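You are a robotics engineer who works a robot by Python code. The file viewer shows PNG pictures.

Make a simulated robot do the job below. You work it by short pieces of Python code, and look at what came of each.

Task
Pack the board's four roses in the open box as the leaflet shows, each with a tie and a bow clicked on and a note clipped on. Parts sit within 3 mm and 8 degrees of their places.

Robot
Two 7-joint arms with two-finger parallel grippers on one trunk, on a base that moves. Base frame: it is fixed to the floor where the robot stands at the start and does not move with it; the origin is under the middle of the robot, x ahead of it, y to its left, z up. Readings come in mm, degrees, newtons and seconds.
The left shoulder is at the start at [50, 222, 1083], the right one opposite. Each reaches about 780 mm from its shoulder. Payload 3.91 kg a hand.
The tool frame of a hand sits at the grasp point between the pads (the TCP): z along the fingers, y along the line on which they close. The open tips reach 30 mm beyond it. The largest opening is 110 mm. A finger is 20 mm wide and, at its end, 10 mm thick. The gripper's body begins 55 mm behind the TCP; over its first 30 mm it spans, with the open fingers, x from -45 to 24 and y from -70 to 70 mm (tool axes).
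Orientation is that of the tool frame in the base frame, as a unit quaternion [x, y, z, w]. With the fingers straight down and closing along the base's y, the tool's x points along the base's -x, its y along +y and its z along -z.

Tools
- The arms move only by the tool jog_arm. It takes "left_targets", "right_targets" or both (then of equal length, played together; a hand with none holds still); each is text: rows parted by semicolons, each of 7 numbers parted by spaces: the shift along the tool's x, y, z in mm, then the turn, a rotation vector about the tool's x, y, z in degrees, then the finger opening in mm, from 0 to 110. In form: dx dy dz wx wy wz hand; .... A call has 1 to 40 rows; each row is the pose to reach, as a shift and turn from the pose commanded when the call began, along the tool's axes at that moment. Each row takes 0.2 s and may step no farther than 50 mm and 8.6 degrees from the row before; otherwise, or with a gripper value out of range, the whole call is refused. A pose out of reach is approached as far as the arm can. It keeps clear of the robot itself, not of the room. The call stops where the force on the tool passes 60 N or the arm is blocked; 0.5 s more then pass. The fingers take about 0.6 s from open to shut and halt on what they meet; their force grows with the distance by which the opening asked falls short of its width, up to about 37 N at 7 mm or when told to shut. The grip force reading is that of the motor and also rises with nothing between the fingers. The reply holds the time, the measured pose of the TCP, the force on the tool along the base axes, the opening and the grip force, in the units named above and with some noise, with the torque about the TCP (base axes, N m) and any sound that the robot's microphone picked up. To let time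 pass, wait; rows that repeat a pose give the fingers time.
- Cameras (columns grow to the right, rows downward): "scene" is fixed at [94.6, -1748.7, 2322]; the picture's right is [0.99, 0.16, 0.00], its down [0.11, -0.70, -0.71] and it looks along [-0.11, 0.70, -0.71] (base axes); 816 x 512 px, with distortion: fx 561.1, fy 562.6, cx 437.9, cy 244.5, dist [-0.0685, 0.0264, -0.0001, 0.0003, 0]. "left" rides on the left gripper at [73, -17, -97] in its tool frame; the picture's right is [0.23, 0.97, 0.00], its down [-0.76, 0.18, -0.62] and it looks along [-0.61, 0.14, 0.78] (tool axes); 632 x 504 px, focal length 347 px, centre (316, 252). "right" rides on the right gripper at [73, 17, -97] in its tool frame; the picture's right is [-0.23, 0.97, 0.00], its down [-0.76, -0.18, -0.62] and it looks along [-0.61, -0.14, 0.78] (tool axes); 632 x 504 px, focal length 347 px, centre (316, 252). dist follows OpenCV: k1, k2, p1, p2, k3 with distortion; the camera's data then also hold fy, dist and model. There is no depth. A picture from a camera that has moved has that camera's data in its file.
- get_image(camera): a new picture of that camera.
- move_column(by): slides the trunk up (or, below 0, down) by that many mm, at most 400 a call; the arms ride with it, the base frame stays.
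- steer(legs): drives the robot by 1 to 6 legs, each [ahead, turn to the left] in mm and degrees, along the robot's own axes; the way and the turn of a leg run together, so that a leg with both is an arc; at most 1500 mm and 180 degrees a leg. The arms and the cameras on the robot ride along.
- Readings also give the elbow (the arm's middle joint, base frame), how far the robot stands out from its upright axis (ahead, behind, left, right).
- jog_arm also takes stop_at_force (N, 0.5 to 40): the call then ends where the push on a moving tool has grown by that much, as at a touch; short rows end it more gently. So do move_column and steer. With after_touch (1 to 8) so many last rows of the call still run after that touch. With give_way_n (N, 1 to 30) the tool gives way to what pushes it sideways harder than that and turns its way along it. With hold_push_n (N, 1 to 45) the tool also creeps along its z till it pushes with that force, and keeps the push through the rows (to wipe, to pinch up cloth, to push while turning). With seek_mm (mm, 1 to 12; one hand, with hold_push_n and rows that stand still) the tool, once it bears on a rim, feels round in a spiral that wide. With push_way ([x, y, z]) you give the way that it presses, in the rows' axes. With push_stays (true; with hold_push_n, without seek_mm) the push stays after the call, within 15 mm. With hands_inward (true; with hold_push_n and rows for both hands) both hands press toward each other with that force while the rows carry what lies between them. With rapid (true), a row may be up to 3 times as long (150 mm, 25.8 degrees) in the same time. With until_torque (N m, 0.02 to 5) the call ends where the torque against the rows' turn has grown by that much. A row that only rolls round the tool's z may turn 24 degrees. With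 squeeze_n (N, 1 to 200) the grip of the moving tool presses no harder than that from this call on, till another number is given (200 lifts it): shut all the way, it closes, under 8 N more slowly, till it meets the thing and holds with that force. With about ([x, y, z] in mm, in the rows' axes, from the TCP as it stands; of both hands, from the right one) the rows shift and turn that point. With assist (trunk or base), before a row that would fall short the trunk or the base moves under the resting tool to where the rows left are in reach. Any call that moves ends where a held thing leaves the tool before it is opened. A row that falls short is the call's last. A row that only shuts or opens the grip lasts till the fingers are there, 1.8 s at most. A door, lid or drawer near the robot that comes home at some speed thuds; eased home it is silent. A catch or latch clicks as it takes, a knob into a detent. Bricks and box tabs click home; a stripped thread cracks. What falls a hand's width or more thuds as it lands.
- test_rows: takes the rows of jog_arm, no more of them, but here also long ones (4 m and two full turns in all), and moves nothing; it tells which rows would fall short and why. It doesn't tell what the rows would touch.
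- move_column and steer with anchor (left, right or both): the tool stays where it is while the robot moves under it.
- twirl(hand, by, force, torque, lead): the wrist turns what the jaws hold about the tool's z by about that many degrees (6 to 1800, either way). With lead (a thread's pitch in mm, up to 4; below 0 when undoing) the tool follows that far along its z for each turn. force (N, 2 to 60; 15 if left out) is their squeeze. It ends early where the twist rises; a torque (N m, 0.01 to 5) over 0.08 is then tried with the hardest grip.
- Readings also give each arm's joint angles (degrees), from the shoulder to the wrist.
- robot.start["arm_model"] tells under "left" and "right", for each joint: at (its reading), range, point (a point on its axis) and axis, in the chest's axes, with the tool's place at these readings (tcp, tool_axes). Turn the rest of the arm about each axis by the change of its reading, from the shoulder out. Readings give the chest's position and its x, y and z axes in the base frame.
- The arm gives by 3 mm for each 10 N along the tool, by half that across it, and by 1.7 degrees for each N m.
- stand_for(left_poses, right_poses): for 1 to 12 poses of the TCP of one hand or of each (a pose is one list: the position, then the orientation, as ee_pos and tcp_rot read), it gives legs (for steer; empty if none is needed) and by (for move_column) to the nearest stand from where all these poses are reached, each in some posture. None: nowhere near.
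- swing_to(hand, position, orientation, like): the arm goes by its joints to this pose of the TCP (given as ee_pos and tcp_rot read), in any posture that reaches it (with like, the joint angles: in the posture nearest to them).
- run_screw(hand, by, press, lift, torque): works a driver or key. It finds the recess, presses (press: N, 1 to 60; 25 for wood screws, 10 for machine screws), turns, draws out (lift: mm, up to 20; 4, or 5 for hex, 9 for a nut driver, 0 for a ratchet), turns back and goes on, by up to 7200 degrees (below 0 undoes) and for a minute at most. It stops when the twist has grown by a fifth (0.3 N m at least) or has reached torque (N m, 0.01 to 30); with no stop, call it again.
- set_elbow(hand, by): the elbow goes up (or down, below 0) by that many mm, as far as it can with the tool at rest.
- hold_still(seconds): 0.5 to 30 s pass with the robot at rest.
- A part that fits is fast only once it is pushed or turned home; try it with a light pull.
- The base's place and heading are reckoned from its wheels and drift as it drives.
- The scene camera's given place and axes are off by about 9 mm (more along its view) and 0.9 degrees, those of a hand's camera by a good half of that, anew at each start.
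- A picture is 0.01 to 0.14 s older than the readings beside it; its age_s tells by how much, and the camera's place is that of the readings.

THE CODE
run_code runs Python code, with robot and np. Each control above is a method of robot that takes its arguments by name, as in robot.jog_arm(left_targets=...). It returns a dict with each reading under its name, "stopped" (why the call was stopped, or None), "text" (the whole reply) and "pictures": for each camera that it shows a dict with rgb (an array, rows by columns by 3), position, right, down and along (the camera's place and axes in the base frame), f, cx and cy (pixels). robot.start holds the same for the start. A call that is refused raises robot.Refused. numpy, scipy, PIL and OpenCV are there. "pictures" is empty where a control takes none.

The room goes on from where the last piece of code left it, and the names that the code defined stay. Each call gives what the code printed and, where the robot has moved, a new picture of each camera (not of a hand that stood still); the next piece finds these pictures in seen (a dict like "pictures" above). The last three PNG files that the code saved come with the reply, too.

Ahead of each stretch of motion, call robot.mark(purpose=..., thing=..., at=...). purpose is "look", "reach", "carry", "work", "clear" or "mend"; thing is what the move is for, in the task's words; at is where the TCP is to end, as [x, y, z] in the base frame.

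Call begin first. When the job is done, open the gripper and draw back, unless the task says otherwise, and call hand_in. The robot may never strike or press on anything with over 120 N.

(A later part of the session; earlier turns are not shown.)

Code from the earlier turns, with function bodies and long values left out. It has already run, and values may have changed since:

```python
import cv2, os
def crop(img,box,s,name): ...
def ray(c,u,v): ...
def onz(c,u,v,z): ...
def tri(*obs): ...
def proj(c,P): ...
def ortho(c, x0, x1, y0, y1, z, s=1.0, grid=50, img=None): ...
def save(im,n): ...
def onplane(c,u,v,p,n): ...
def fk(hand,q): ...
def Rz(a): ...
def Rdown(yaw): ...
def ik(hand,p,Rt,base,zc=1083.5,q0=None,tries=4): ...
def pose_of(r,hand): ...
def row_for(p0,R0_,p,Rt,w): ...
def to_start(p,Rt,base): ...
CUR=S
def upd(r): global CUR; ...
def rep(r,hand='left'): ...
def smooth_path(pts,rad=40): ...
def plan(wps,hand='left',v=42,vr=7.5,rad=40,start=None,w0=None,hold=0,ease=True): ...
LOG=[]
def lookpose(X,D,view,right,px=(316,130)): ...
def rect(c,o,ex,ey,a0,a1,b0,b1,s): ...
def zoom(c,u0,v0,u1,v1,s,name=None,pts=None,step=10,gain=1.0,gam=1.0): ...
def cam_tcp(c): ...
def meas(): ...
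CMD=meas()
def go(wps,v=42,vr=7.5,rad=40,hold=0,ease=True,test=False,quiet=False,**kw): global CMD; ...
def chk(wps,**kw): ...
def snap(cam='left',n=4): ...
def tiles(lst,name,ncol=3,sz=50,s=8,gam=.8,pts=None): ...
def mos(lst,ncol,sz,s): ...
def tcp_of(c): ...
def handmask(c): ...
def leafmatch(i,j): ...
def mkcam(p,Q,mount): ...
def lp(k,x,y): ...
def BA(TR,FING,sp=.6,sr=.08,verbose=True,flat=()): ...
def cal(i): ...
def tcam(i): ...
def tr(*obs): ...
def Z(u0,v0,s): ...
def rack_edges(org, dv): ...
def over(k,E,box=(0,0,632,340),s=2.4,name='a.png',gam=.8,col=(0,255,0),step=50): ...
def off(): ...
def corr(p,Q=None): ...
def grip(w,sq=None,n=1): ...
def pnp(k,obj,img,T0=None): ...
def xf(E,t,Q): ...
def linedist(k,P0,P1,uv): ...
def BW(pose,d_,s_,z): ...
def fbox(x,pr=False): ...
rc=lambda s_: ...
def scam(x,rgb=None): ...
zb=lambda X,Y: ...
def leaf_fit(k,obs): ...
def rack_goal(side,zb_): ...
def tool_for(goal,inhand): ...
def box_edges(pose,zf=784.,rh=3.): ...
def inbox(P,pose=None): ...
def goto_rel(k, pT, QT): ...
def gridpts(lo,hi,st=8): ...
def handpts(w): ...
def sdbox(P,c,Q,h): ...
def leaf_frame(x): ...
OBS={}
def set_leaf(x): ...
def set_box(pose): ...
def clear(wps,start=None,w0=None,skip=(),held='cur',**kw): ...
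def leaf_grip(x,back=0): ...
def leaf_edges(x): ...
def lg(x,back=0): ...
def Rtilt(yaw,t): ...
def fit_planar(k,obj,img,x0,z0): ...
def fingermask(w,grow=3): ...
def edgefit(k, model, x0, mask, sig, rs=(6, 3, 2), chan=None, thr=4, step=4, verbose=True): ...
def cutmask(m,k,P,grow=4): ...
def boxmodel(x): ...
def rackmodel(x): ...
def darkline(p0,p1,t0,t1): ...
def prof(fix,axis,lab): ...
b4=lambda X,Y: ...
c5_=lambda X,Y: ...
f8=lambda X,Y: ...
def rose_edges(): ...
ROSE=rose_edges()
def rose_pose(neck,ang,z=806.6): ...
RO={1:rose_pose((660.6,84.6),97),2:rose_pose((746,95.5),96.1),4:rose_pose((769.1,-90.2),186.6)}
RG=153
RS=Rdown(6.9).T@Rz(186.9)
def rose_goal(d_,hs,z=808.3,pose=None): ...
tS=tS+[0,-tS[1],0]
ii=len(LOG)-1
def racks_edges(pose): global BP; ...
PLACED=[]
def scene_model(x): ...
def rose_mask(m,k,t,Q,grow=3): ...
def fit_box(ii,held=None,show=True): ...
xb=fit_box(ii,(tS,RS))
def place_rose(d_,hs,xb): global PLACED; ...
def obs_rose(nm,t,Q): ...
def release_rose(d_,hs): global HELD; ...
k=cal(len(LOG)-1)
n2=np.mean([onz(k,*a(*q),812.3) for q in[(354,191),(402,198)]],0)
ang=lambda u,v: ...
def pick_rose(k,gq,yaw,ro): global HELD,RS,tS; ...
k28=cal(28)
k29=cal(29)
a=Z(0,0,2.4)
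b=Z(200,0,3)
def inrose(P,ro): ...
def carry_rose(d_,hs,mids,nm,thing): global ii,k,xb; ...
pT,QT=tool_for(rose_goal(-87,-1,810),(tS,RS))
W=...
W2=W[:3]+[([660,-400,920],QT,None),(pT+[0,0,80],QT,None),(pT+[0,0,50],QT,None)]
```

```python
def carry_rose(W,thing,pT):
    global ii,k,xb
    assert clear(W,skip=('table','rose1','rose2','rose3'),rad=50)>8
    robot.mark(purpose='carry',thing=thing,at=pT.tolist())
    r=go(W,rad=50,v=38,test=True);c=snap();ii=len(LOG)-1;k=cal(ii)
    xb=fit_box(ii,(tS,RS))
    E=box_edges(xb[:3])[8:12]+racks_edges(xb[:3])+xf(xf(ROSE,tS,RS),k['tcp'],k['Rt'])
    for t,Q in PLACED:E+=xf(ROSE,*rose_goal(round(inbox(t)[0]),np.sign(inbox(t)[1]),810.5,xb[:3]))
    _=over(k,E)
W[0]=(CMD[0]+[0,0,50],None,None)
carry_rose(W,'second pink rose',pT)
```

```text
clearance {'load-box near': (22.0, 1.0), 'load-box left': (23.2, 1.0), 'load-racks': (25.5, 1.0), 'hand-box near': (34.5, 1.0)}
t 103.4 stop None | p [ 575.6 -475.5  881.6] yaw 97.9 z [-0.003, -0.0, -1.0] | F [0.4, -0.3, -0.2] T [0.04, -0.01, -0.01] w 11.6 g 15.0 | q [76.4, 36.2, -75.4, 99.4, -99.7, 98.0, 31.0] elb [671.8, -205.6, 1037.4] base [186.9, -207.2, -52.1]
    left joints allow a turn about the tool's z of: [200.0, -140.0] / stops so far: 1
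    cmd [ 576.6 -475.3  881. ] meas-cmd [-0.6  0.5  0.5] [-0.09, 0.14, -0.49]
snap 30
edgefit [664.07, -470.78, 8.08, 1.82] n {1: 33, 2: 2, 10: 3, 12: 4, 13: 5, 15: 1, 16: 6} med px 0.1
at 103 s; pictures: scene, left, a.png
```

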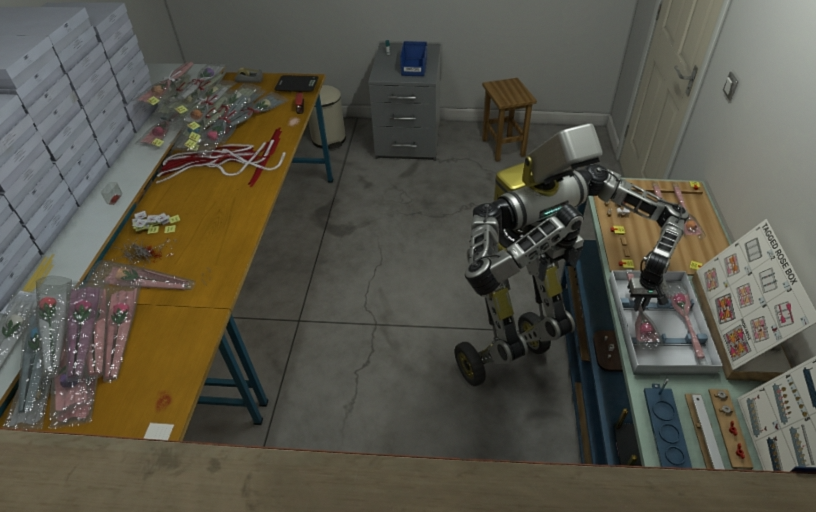

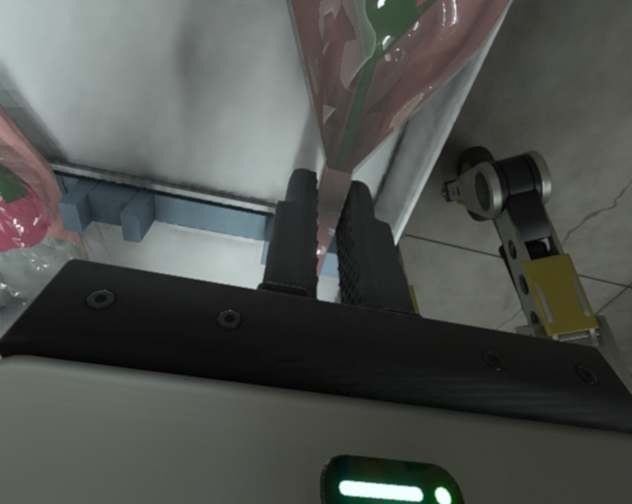

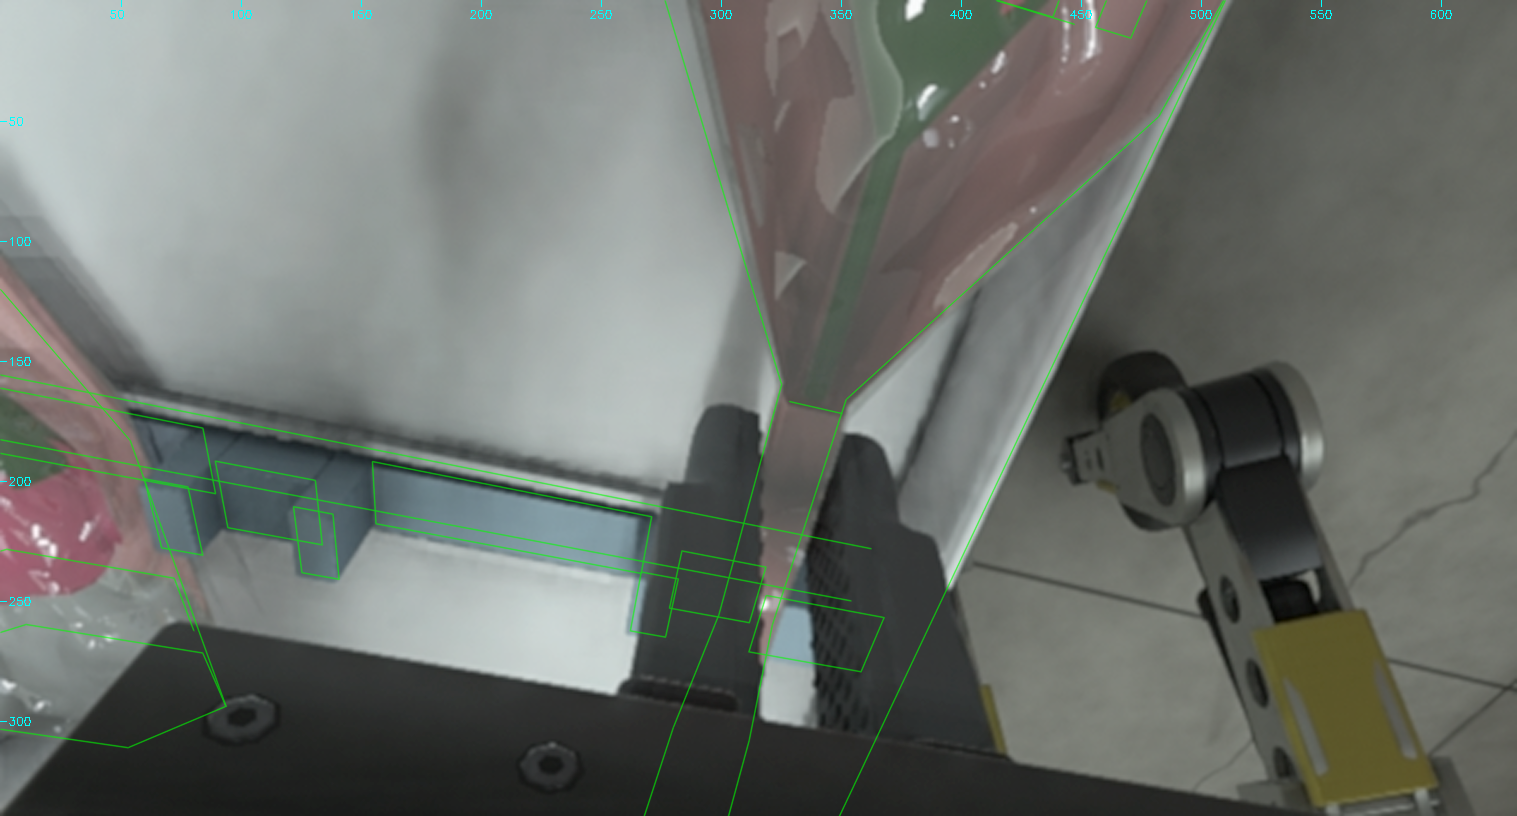

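```python
BP=np.array([663.6,-470.1,8.2])
def place_rose(d_,hs,xb):
    p,Q=goto_rel(k,*tool_for(rose_goal(d_,hs,810+xb[3],xb[:3]),(tS,RS)));print(p-CMD[0])
    r=go([([p[0],p[1],CMD[0][2]-8],Q,None),(p+[0,0,6],Q,None)],v=5,rad=2,stop_at_force=2.5,quiet=True)
    if not r['stopped']: r=go([(p+[0,0,-4],None,None)],v=2,stop_at_force=2,ease=False)
    else: rep(r)
    c=snap();k_=cal(len(LOG)-1);print([inbox(k_['tcp']+k_['Rt']@(tS+RS@[s_,0,0])) for s_ in(0,330)])
    x=fit_box(len(LOG)-1,(tS,RS));print([inbox(k_['tcp']+k_['Rt']@(tS+RS@[s_,0,0]),x[:3]) for s_ in(0,330)])
    _=over(k_,box_edges(x[:3])[8:12]+racks_edges(x[:3])+xf(xf(ROSE,tS,RS),k_['tcp'],k_['Rt']),s=2)
place_rose(-87,-1,np.array([663.9,-470.2,8.1,1.0]))
```

```text
[  0.6   0.2 -49.5]
    cmd [ 577.2 -475.   837.5] meas-cmd [ 0.5 -0.4 -0.2] [-0.03, -0.05, -0.21]
t 107.4 stop stopped in row 5 (left hand): the force on the tool changed by as much as was asked; the commanded pose now lies on the row's line, as far along as the tool got | p [ 577.4 -475.7  831.8] yaw 98.4 z [0.004, 0.005, -1.0] | F [0.1, -0.4, 0.2] T [0.01, 0.01, 0.02] w 11.6 g 14.4 | q [71.6, 36.0, -78.3, 97.9, -104.7, 92.8, 30.5] elb [666.8, -200.5, 1013.9] base [186.9, -207.2, -52.1]
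    left joints allow a turn about the tool's z of: [200.0, -150.0] / stops so far: 1 / stopped in row 5 (left hand): the force on the tool changed by as much as was asked; the commanded pose now lies on the row's line, as far along as the tool got
    cmd [ 577.2 -475.   827.5] meas-cmd [ 0.  -0.   3.9] [-0.01, -0.07, -0.2]
snap 31
[array([ -85.4, -145.6,  810.2]), array([-87. , 184.4, 810.5])]
edgefit [665.31, -470.07, 8.25, 2.62] n {1: 30, 38: 3, 40: 2, 41: 2} med px 0.05
[array([ -87.2, -145.3,  810.2]), array([-88.5, 184.7, 810.5])]
at 107 s; pictures: scene, left, a.png
```

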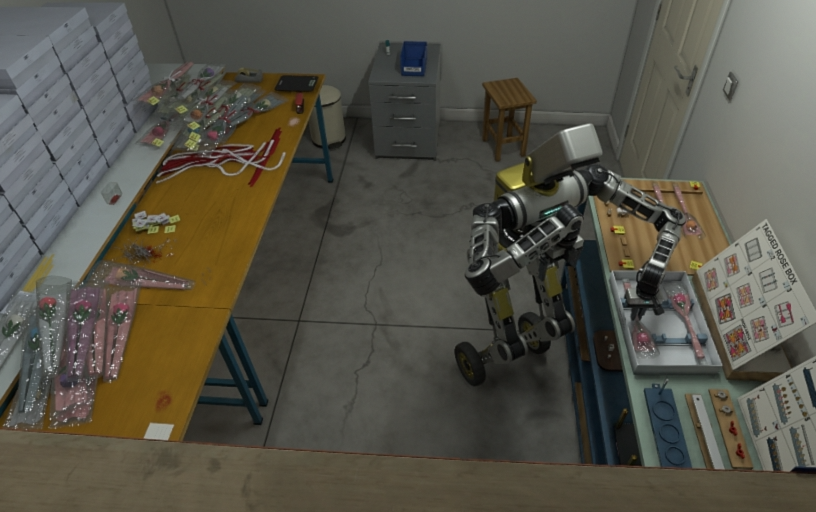

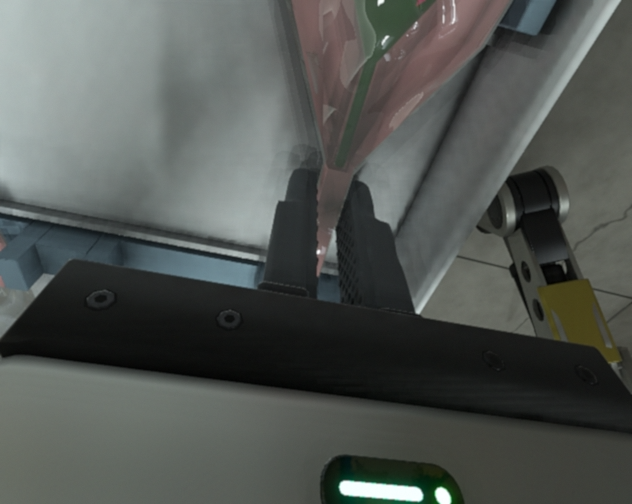

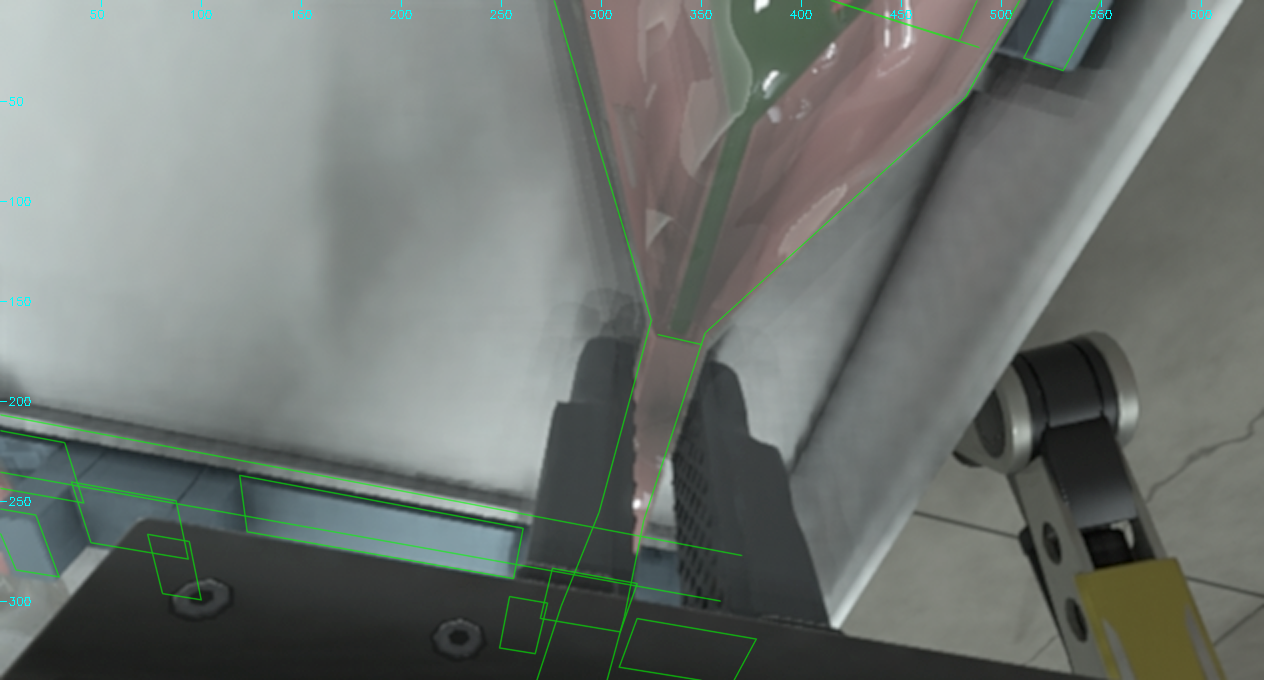

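```python
release_rose(-87,-1)
gq=RO[2][0]+RO[2][1][:,0]*RG+[0,0,21];print(gq)
robot.mark(purpose='reach',thing='first orange rose',at=gq.tolist())
W=[(CMD[0]+[0,0,50],None,28),(CMD[0]+[20,25,95],None,32),([700,-160,930],Rdown(96),36),(gq+[0,-40,95],Rdown(96),36),(gq+[0,0,55],Rdown(96),36)]
assert clear(W,skip=('racks','table','placed2'),rad=50)>8
r=go(W,rad=50,test=True);c=snap();k=cal(len(LOG)-1)
RO[3]=rose_pose((834.5,105),96)
_=over(k,xf(ROSE,*RO[2])+xf(ROSE,*RO[3]))
```

```text
t 107.9 stop None | p [ 577.4 -475.6  831.7] yaw 98.4 z [0.004, 0.005, -1.0] | F [0.2, 0.2, 0.1] T [-0.03, 0.04, 0.0] w 28.2 g 0.1 | q [71.6, 36.0, -78.3, 97.8, -104.7, 92.8, 30.5] elb [666.8, -200.5, 1013.9] base [186.9, -207.2, -52.1]
    left joints allow a turn about the tool's z of: [200.0, -150.0] / stops so far: 1
[744.2 115.2 827.6]
clearance {'hand-box near': (13.9, 0.02), 'hand-rose2': (26.4, 1.0), 'hand-rose3': (30.6, 1.0)}
t 112.3 stop None | p [743.7 115.7 882.9] yaw 95.8 z [-0.003, -0.0, -1.0] | F [0.2, 0.6, 0.3] T [0.01, 0.01, -0.01] w 36.8 g 0.1 | q [77.2, 132.3, -91.0, 97.4, -82.6, 78.7, -67.8] elb [467.7, 175.5, 1127.5] base [186.9, -207.2, -52.1]
    left joints allow a turn about the tool's z of: [100.0, -240.0] / stops so far: 1
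    cmd [744.2 115.2 882.6] meas-cmd [-1.1  1.   0.2] [-0.01, 0.21, -0.12]
snap 32
at 112 s; pictures: scene, left, a.png
```

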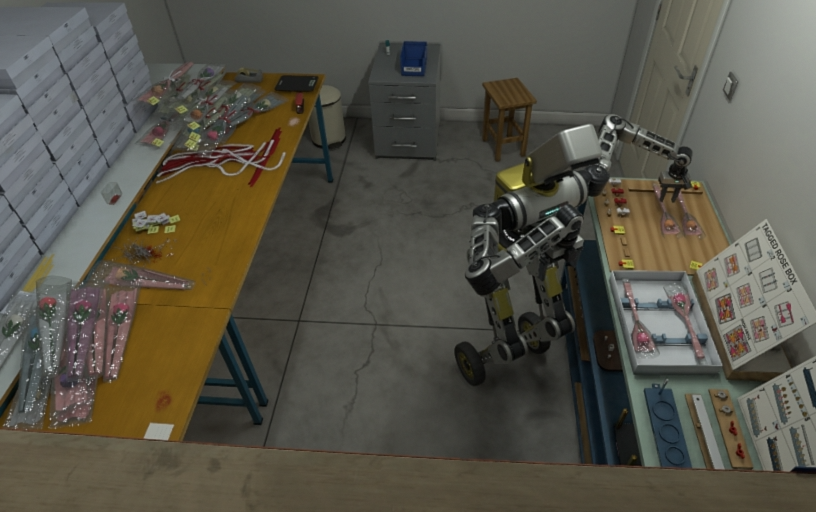

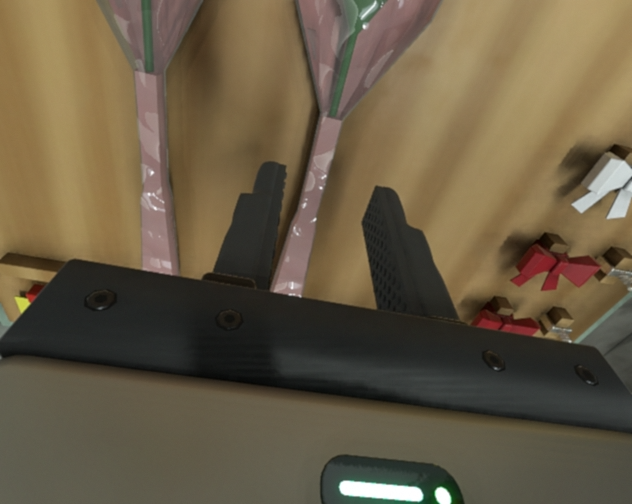

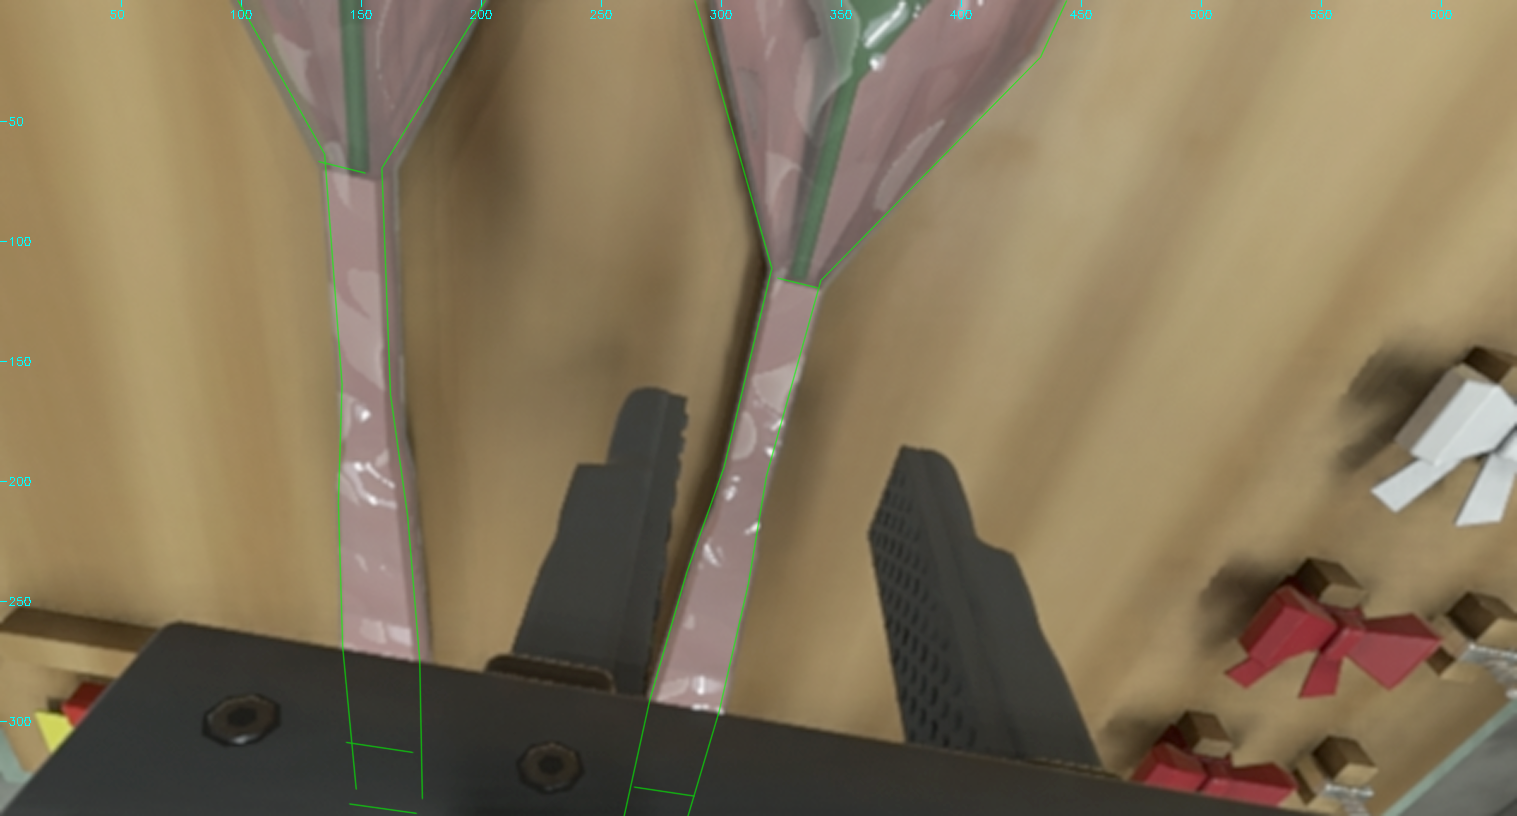

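```python
n3=np.mean([onz(k,*a(*q),812.3) for q in[(327,168),(376,179)]],0);print(n3);RO[3]=rose_pose(n3,96)
pick_rose(k,gq,96.05,RO[2]);os.replace('a.png','b.png')
assert 10.5<CUR['left_width']<12.5
pT,QT=tool_for(rose_goal(29,-1,810),(tS,RS));OBS.pop('rose2');OBS.pop('rose1',None)
W=[(CMD[0]+[0,0,55],None,None),(CMD[0]+[-5,-35,92],None,None),([710,-170,925],QT,None),(pT+[0,25,92],QT,None),(pT+[0,0,52],QT,None)]
carry_rose(W,'first orange rose',pT)
```

```text
[832.7 105.5 812.3]
t 114.1 stop None | p [744.5 113.2 828.8] yaw 96.2 z [0.003, 0.003, -1.0] | F [-1.0, -1.3, -0.2] T [-0.02, 0.01, -0.04] w 30.6 g 0.1 | q [81.0, 129.5, -102.1, 96.1, -86.2, 70.4, -66.4] elb [481.2, 169.9, 1115.6] base [186.9, -207.2, -52.1]
    left joints allow a turn about the tool's z of: [100.0, -240.0] / stops so far: 1
    cmd [745.2 114.2 827.4] meas-cmd [-1.6 -0.8  1.2] [0.11, 0.15, 0.14]
t 115.7 stop None | p [744.5 113.3 828.8] yaw 96.2 z [0.003, 0.003, -1.0] | F [-0.1, -0.4, -0.1] T [-0.01, 0.01, 0.01] w 11.3 g 14.5 | q [81.0, 129.6, -102.1, 96.1, -86.2, 70.4, -66.4] elb [481.2, 169.9, 1115.6] base [186.9, -207.2, -52.1]
    left joints allow a turn about the tool's z of: [100.0, -240.0] / stops so far: 1
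snap 33
clearance {'hand-placed1': (21.5, 1.0), 'load-box left': (24.7, 1.0), 'load-placed1': (26.3, 1.0), 'load-racks': (27.5, 1.0)}
t 120.2 stop None | p [ 690.2 -458.1  883. ] yaw 97.9 z [0.0, -0.003, -1.0] | F [-0.3, -0.4, -0.1] T [-0.01, -0.02, -0.03] w 11.3 g 15.4 | q [75.2, 42.8, -71.0, 85.1, -101.6, 97.5, 9.8] elb [681.1, -170.9, 1040.3] base [186.9, -207.2, -52.1]
    left joints allow a turn about the tool's z of: [180.0, -160.0] / stops so far: 1
    cmd [ 691.2 -458.   883. ] meas-cmd [-0.3 -0.1 -0.4] [-0.21, -0.01, -0.32]
snap 34
edgefit [663.1, -469.09, 8.09, -0.68] n {0: 48, 1: 34, 2: 12, 3: 11, 4: 6, 5: 6, 7: 1, 12: 3, 18: 2, 19: 3, 20: 2, 34: 1, 36: 4} med px 0.15
at 120 s; pictures: scene, left, b.png, a.png
```

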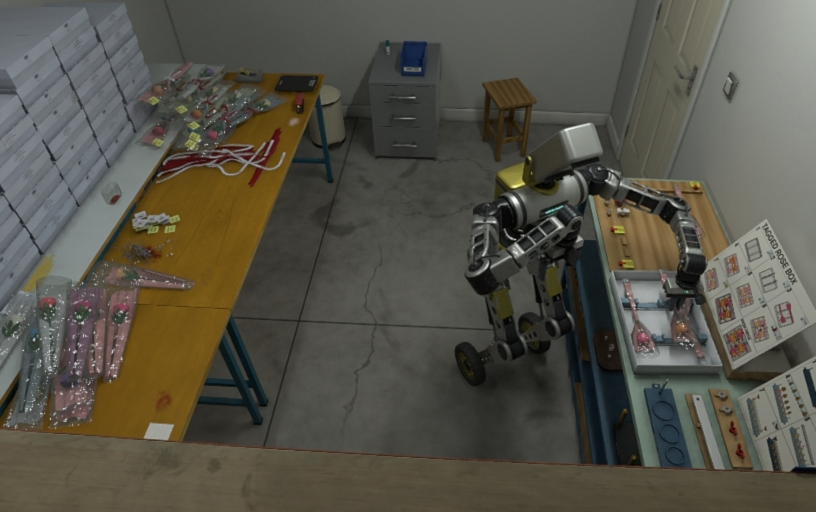

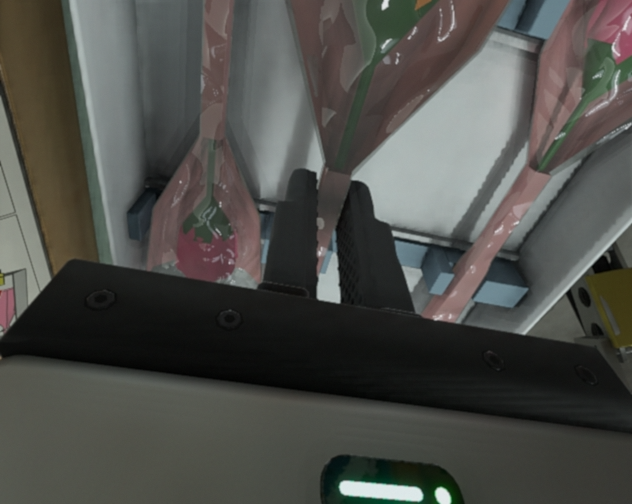

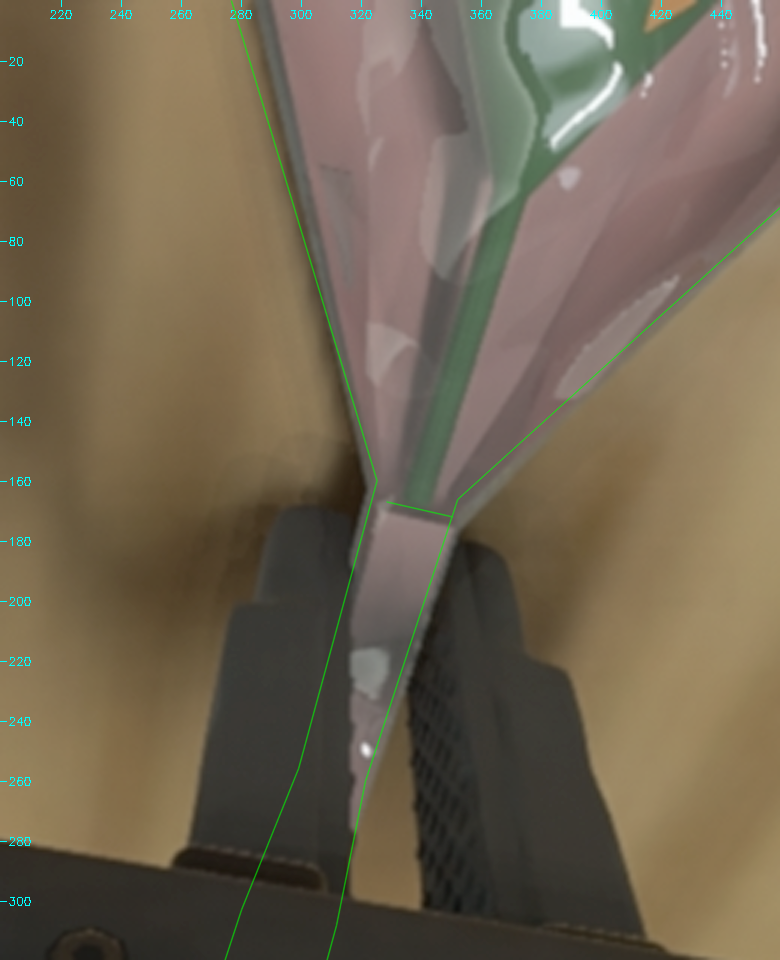

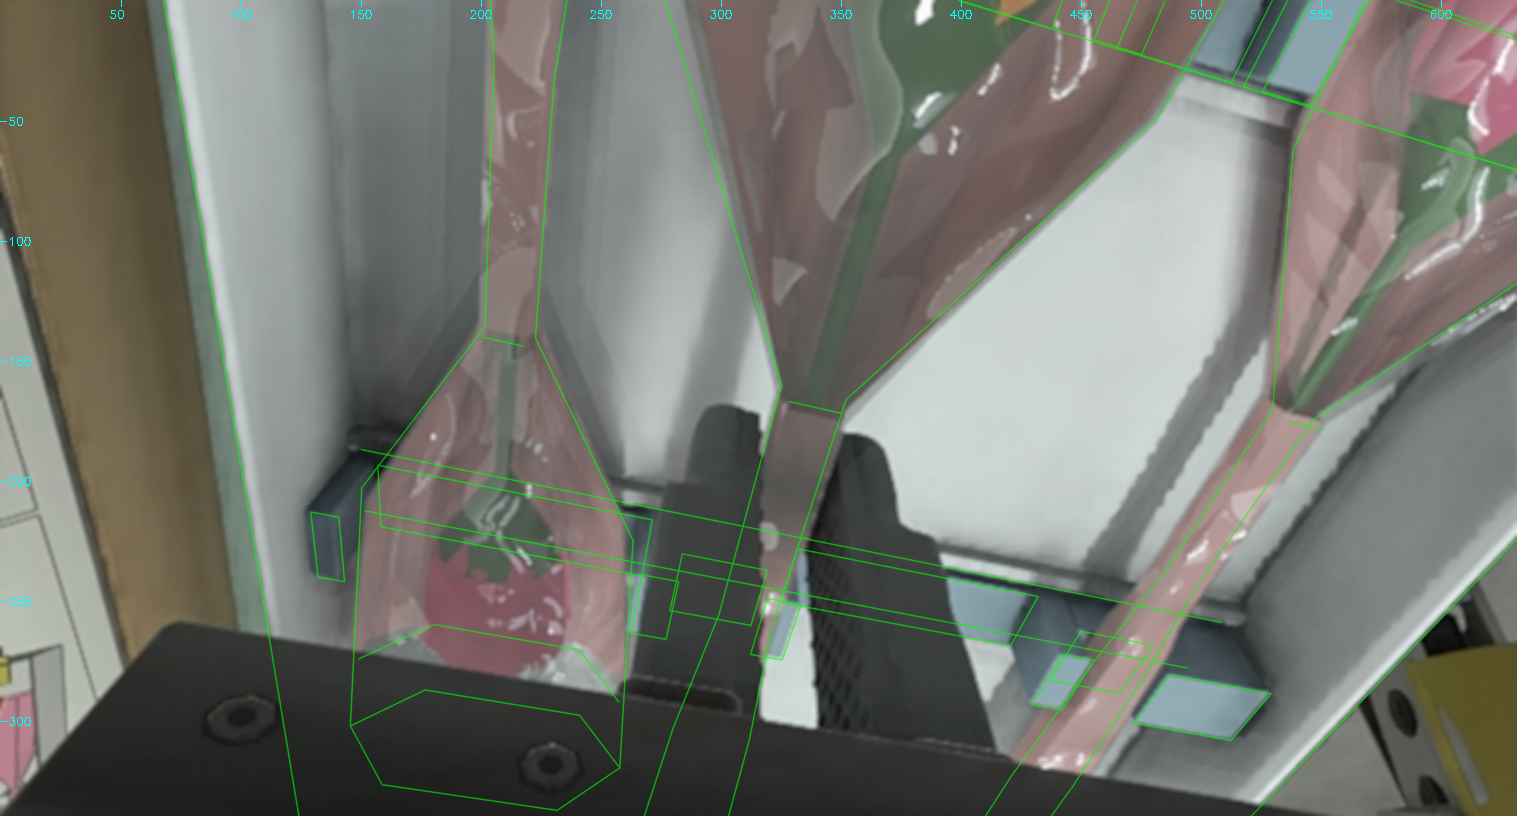

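```python
tS=tS+[-.6,0,0]
place_rose(29,-1,np.array([663.2,-469.4,8.12,-.4]))
```

```text
[  0.    0.2 -52. ]
    cmd [ 691.2 -457.9  837. ] meas-cmd [-0.   0.1  1.7] [0.11, -0.0, 0.04]
t 124.6 stop stopped in row 6 (left hand): the force on the tool changed by as much as was asked; the commanded pose now lies on the row's line, as far along as the tool got | p [ 691.5 -457.8  832.3] yaw 98.4 z [-0.0, 0.003, -1.0] | F [1.1, 0.0, -0.1] T [-0.02, 0.03, 0.01] w 11.3 g 15.6 | q [70.3, 42.2, -73.0, 83.4, -104.7, 91.9, 9.3] elb [676.0, -175.4, 1016.6] base [186.9, -207.2, -52.1]
    left joints allow a turn about the tool's z of: [180.0, -170.0] / stops so far: 1 / stopped in row 6 (left hand): the force on the tool changed by as much as was asked; the commanded pose now lies on the row's line, as far along as the tool got
    cmd [ 691.2 -457.8  827. ] meas-cmd [0.5 0.8 5. ] [-0.07, -0.0, -0.07]
snap 35
[array([  30.1, -143.4,  810.4]), array([ 29.2, 186.6, 811.5])]
edgefit [663.87, -469.57, 8.19, 0.2] n {0: 20, 1: 1, 30: 3, 32: 1, 33: 1, 34: 2, 36: 2} med px 0.04
[array([  29.8, -143.9,  810.4]), array([ 28.8, 186.1, 811.5])]
at 125 s; pictures: scene, left, a.png
```

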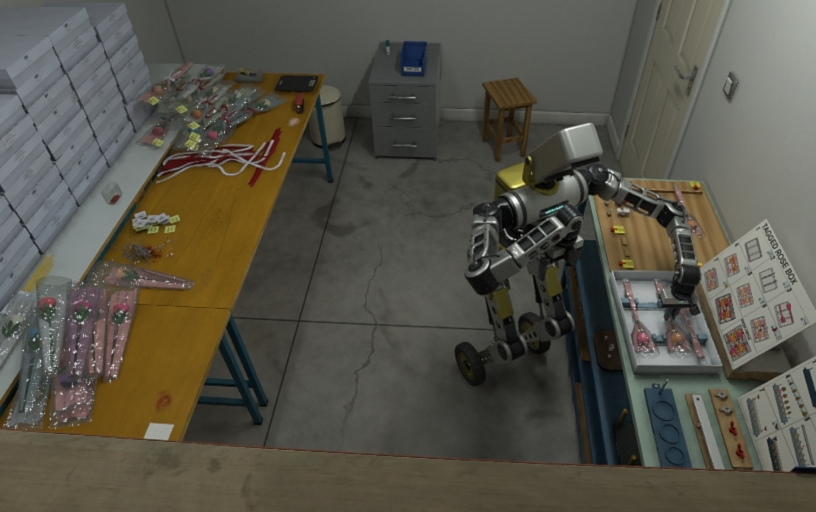

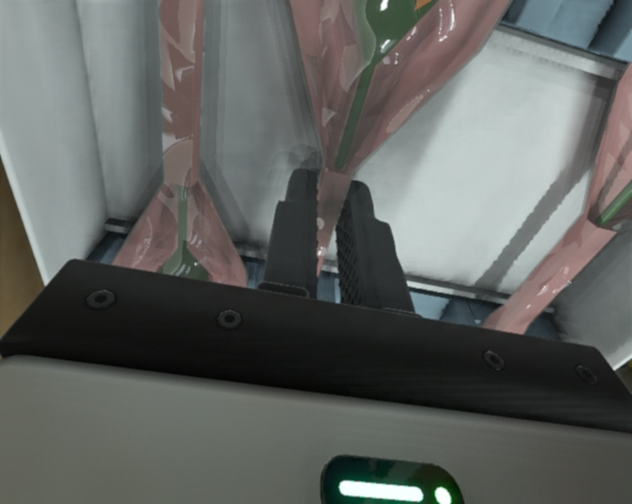

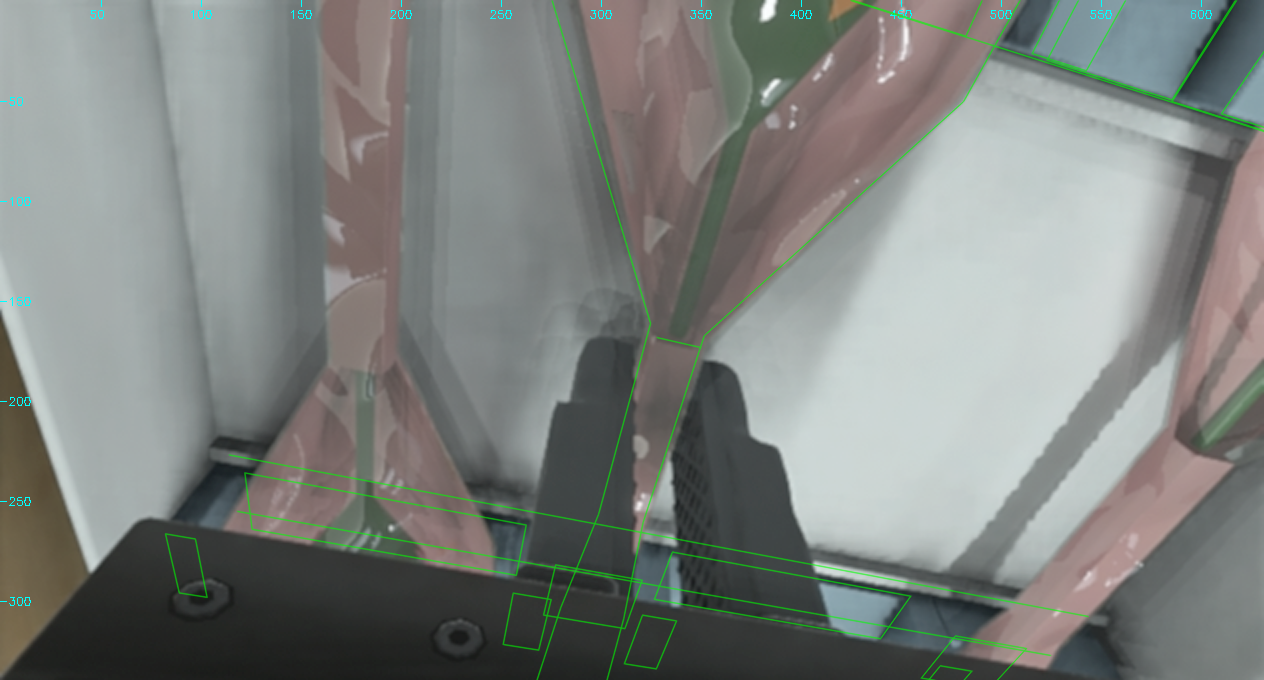

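```python
release_rose(29,-1)
gq=RO[3][0]+RO[3][1][:,0]*RG+[0,0,21];print(gq)
robot.mark(purpose='reach',thing='second orange rose',at=gq.tolist())
W=[(CMD[0]+[0,0,50],None,28),(CMD[0]+[0,25,95],Rdown(105),32),([735,-170,930],Rdown(185),36),(gq+[-10,-40,95],Rdown(270),36),(gq+[0,0,55],Rdown(276),36)]
assert clear(W,skip=('racks','table','placed1','placed3'),rad=50)>8
r=go(W,rad=50,vr=8,test=True);c=snap();k=cal(len(LOG)-1)
_=over(k,xf(ROSE,*RO[3]))
```

```text
t 125.2 stop None | p [ 691.4 -457.7  832.2] yaw 98.4 z [-0.0, 0.003, -1.0] | F [0.4, -0.2, 0.2] T [0.01, -0.01, 0.01] w 27.9 g 0.1 | q [70.3, 42.2, -73.0, 83.4, -104.7, 91.9, 9.4] elb [676.0, -175.4, 1016.6] base [186.9, -207.2, -52.1]
    left joints allow a turn about the tool's z of: [180.0, -170.0] / stops so far: 1
[830.7 124.4 827.6]
clearance {'hand-rose3': (26.1, 1.0)}
t 131.1 stop None | p [830.8 122.8 882.7] yaw -84.0 z [-0.004, 0.004, -1.0] | F [0.7, 0.2, 0.4] T [0.01, 0.02, 0.01] w 35.1 g 0.1 | q [66.8, 116.0, -86.4, 73.0, -75.1, 76.8, 103.8] elb [545.9, 140.8, 1136.3] base [186.9, -207.2, -52.1]
    left joints allow a turn about the tool's z of: [270.0, -70.0] / stops so far: 1
    cmd [830.7 124.4 882.6] meas-cmd [-0.1 -0.7  0.1] [0.24, 0.18, 0.11]
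snap 36
at 131 s; pictures: scene, left, a.png
```

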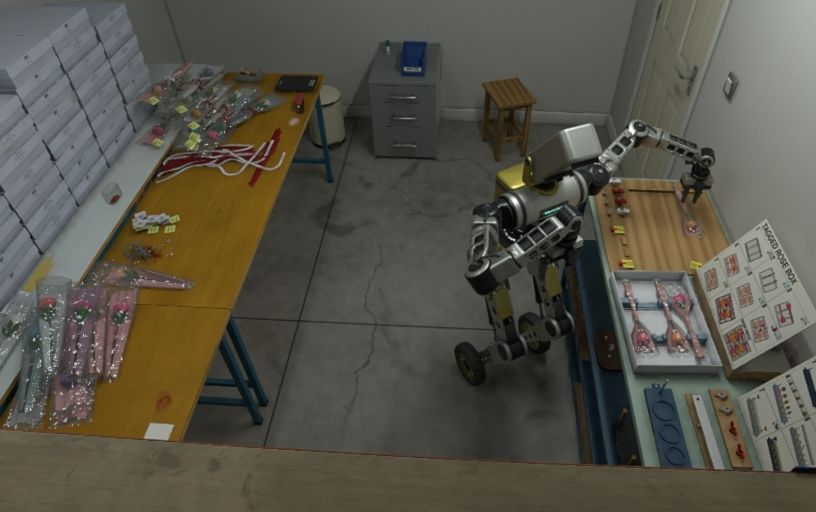

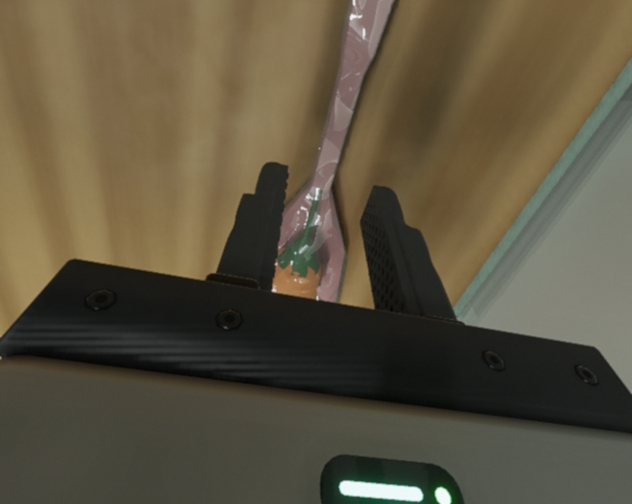

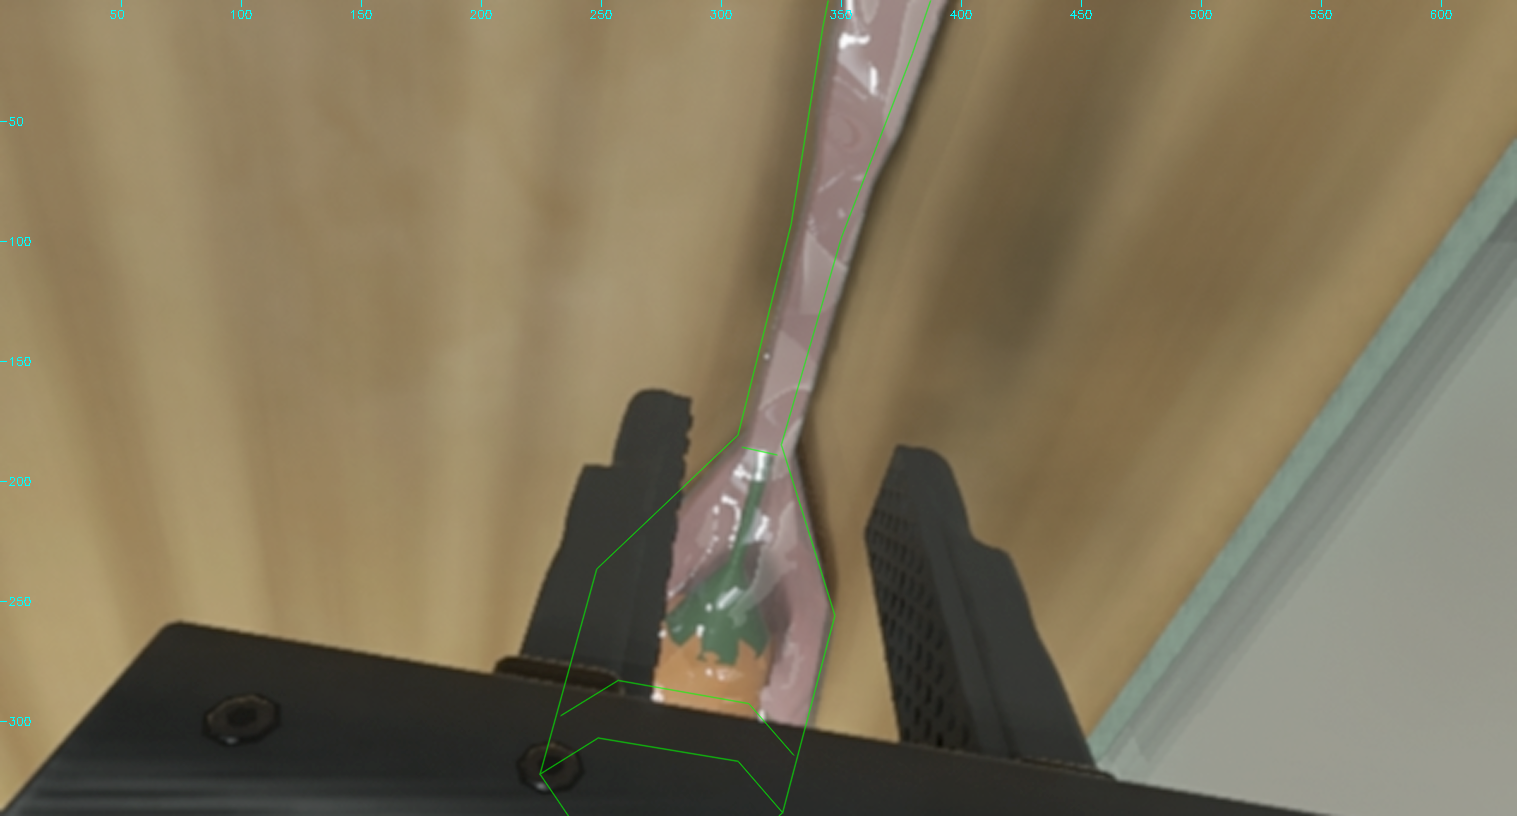

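```python
RO[3]=rose_pose(n3+[1.6,.2,0],96.1);gq=RO[3][0]+RO[3][1][:,0]*RG+[0,0,21]
pick_rose(k,gq,276.1,RO[3]);os.replace('a.png','b.png')
assert 10.5<CUR['left_width']<12.5
pT,QT=tool_for(rose_goal(-29,1,810),(tS,RS));OBS.pop('rose3')
W=[(CMD[0]+[0,0,45],None,None),(CMD[0]+[-25,-10,85],Rdown(265),None),([735,20,925],Rdown(185),None),([685,-130,928],Rdown(112),None),(pT+[0,60,95],QT,None),(pT+[0,0,52],QT,None)]
print(clear(W,rad=50))
carry_rose(W,'second orange rose',pT)
```

```text
t 132.7 stop None | p [830.8 122.9 828.8] yaw -83.8 z [0.002, -0.004, -1.0] | F [-0.3, 0.1, 0.1] T [0.0, -0.02, 0.0] w 28.4 g 0.0 | q [67.6, 112.6, -97.0, 70.8, -71.3, 66.9, 102.0] elb [563.0, 132.7, 1122.1] base [186.9, -207.2, -52.1]
    left joints allow a turn about the tool's z of: [270.0, -70.0] / stops so far: 1
    cmd [832.3 125.2 827.5] meas-cmd [-1.8 -1.   0.7] [0.03, -0.05, 0.26]
t 134.3 stop None | p [830.8 122.8 828.8] yaw -83.9 z [0.002, -0.007, -1.0] | F [0.0, 0.0, 1.3] T [0.01, 0.02, -0.04] w 11.3 g 14.7 | q [67.6, 112.6, -97.0, 70.8, -71.3, 66.9, 102.0] elb [563.0, 132.7, 1122.1] base [186.9, -207.2, -52.1]
    left joints allow a turn about the tool's z of: [270.0, -70.0] / stops so far: 1
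snap 37
clearance {'load-table': (17.2, 0.01), 'hand-placed2': (21.5, 1.0), 'hand-placed3': (21.5, 1.0), 'load-box right': (25.0, 1.0), 'load-placed2': (26.3, 1.0), 'load-placed3': (26.3, 1.0), 'hand-table': (27.3, 0.01), 'load-racks': (27.5, 1.0), 'load-leaflet': (31.2, 0.59)}
17.2
clearance {'hand-placed2': (21.5, 1.0), 'hand-placed3': (21.5, 1.0), 'load-box right': (25.0, 1.0), 'load-placed2': (26.3, 1.0), 'load-placed3': (26.3, 1.0), 'load-racks': (27.5, 1.0), 'load-leaflet': (31.2, 0.59)}
t 141.7 stop None | p [ 636.6 -483.8  882.5] yaw 98.5 z [-0.002, 0.007, -1.0] | F [-0.2, -0.2, 0.5] T [-0.03, -0.03, 0.03] w 11.3 g 14.8 | q [76.4, 37.2, -73.6, 88.8, -101.0, 97.8, 19.8] elb [674.1, -202.0, 1038.0] base [186.9, -207.2, -52.1]
    left joints allow a turn about the tool's z of: [190.0, -160.0] / stops so far: 1
    cmd [ 636.  -482.2  883. ] meas-cmd [ 0.2 -0.8 -0.5] [0.21, 0.11, 0.25]
snap 38
edgefit [664.22, -469.96, 8.27, -0.01] n {0: 17, 1: 54, 11: 1, 14: 2, 16: 2, 18: 2, 19: 3, 30: 2, 33: 2, 38: 3, 39: 3, 40: 6, 41: 6} med px 0.35
at 142 s; pictures: scene, left, b.png, a.png
```

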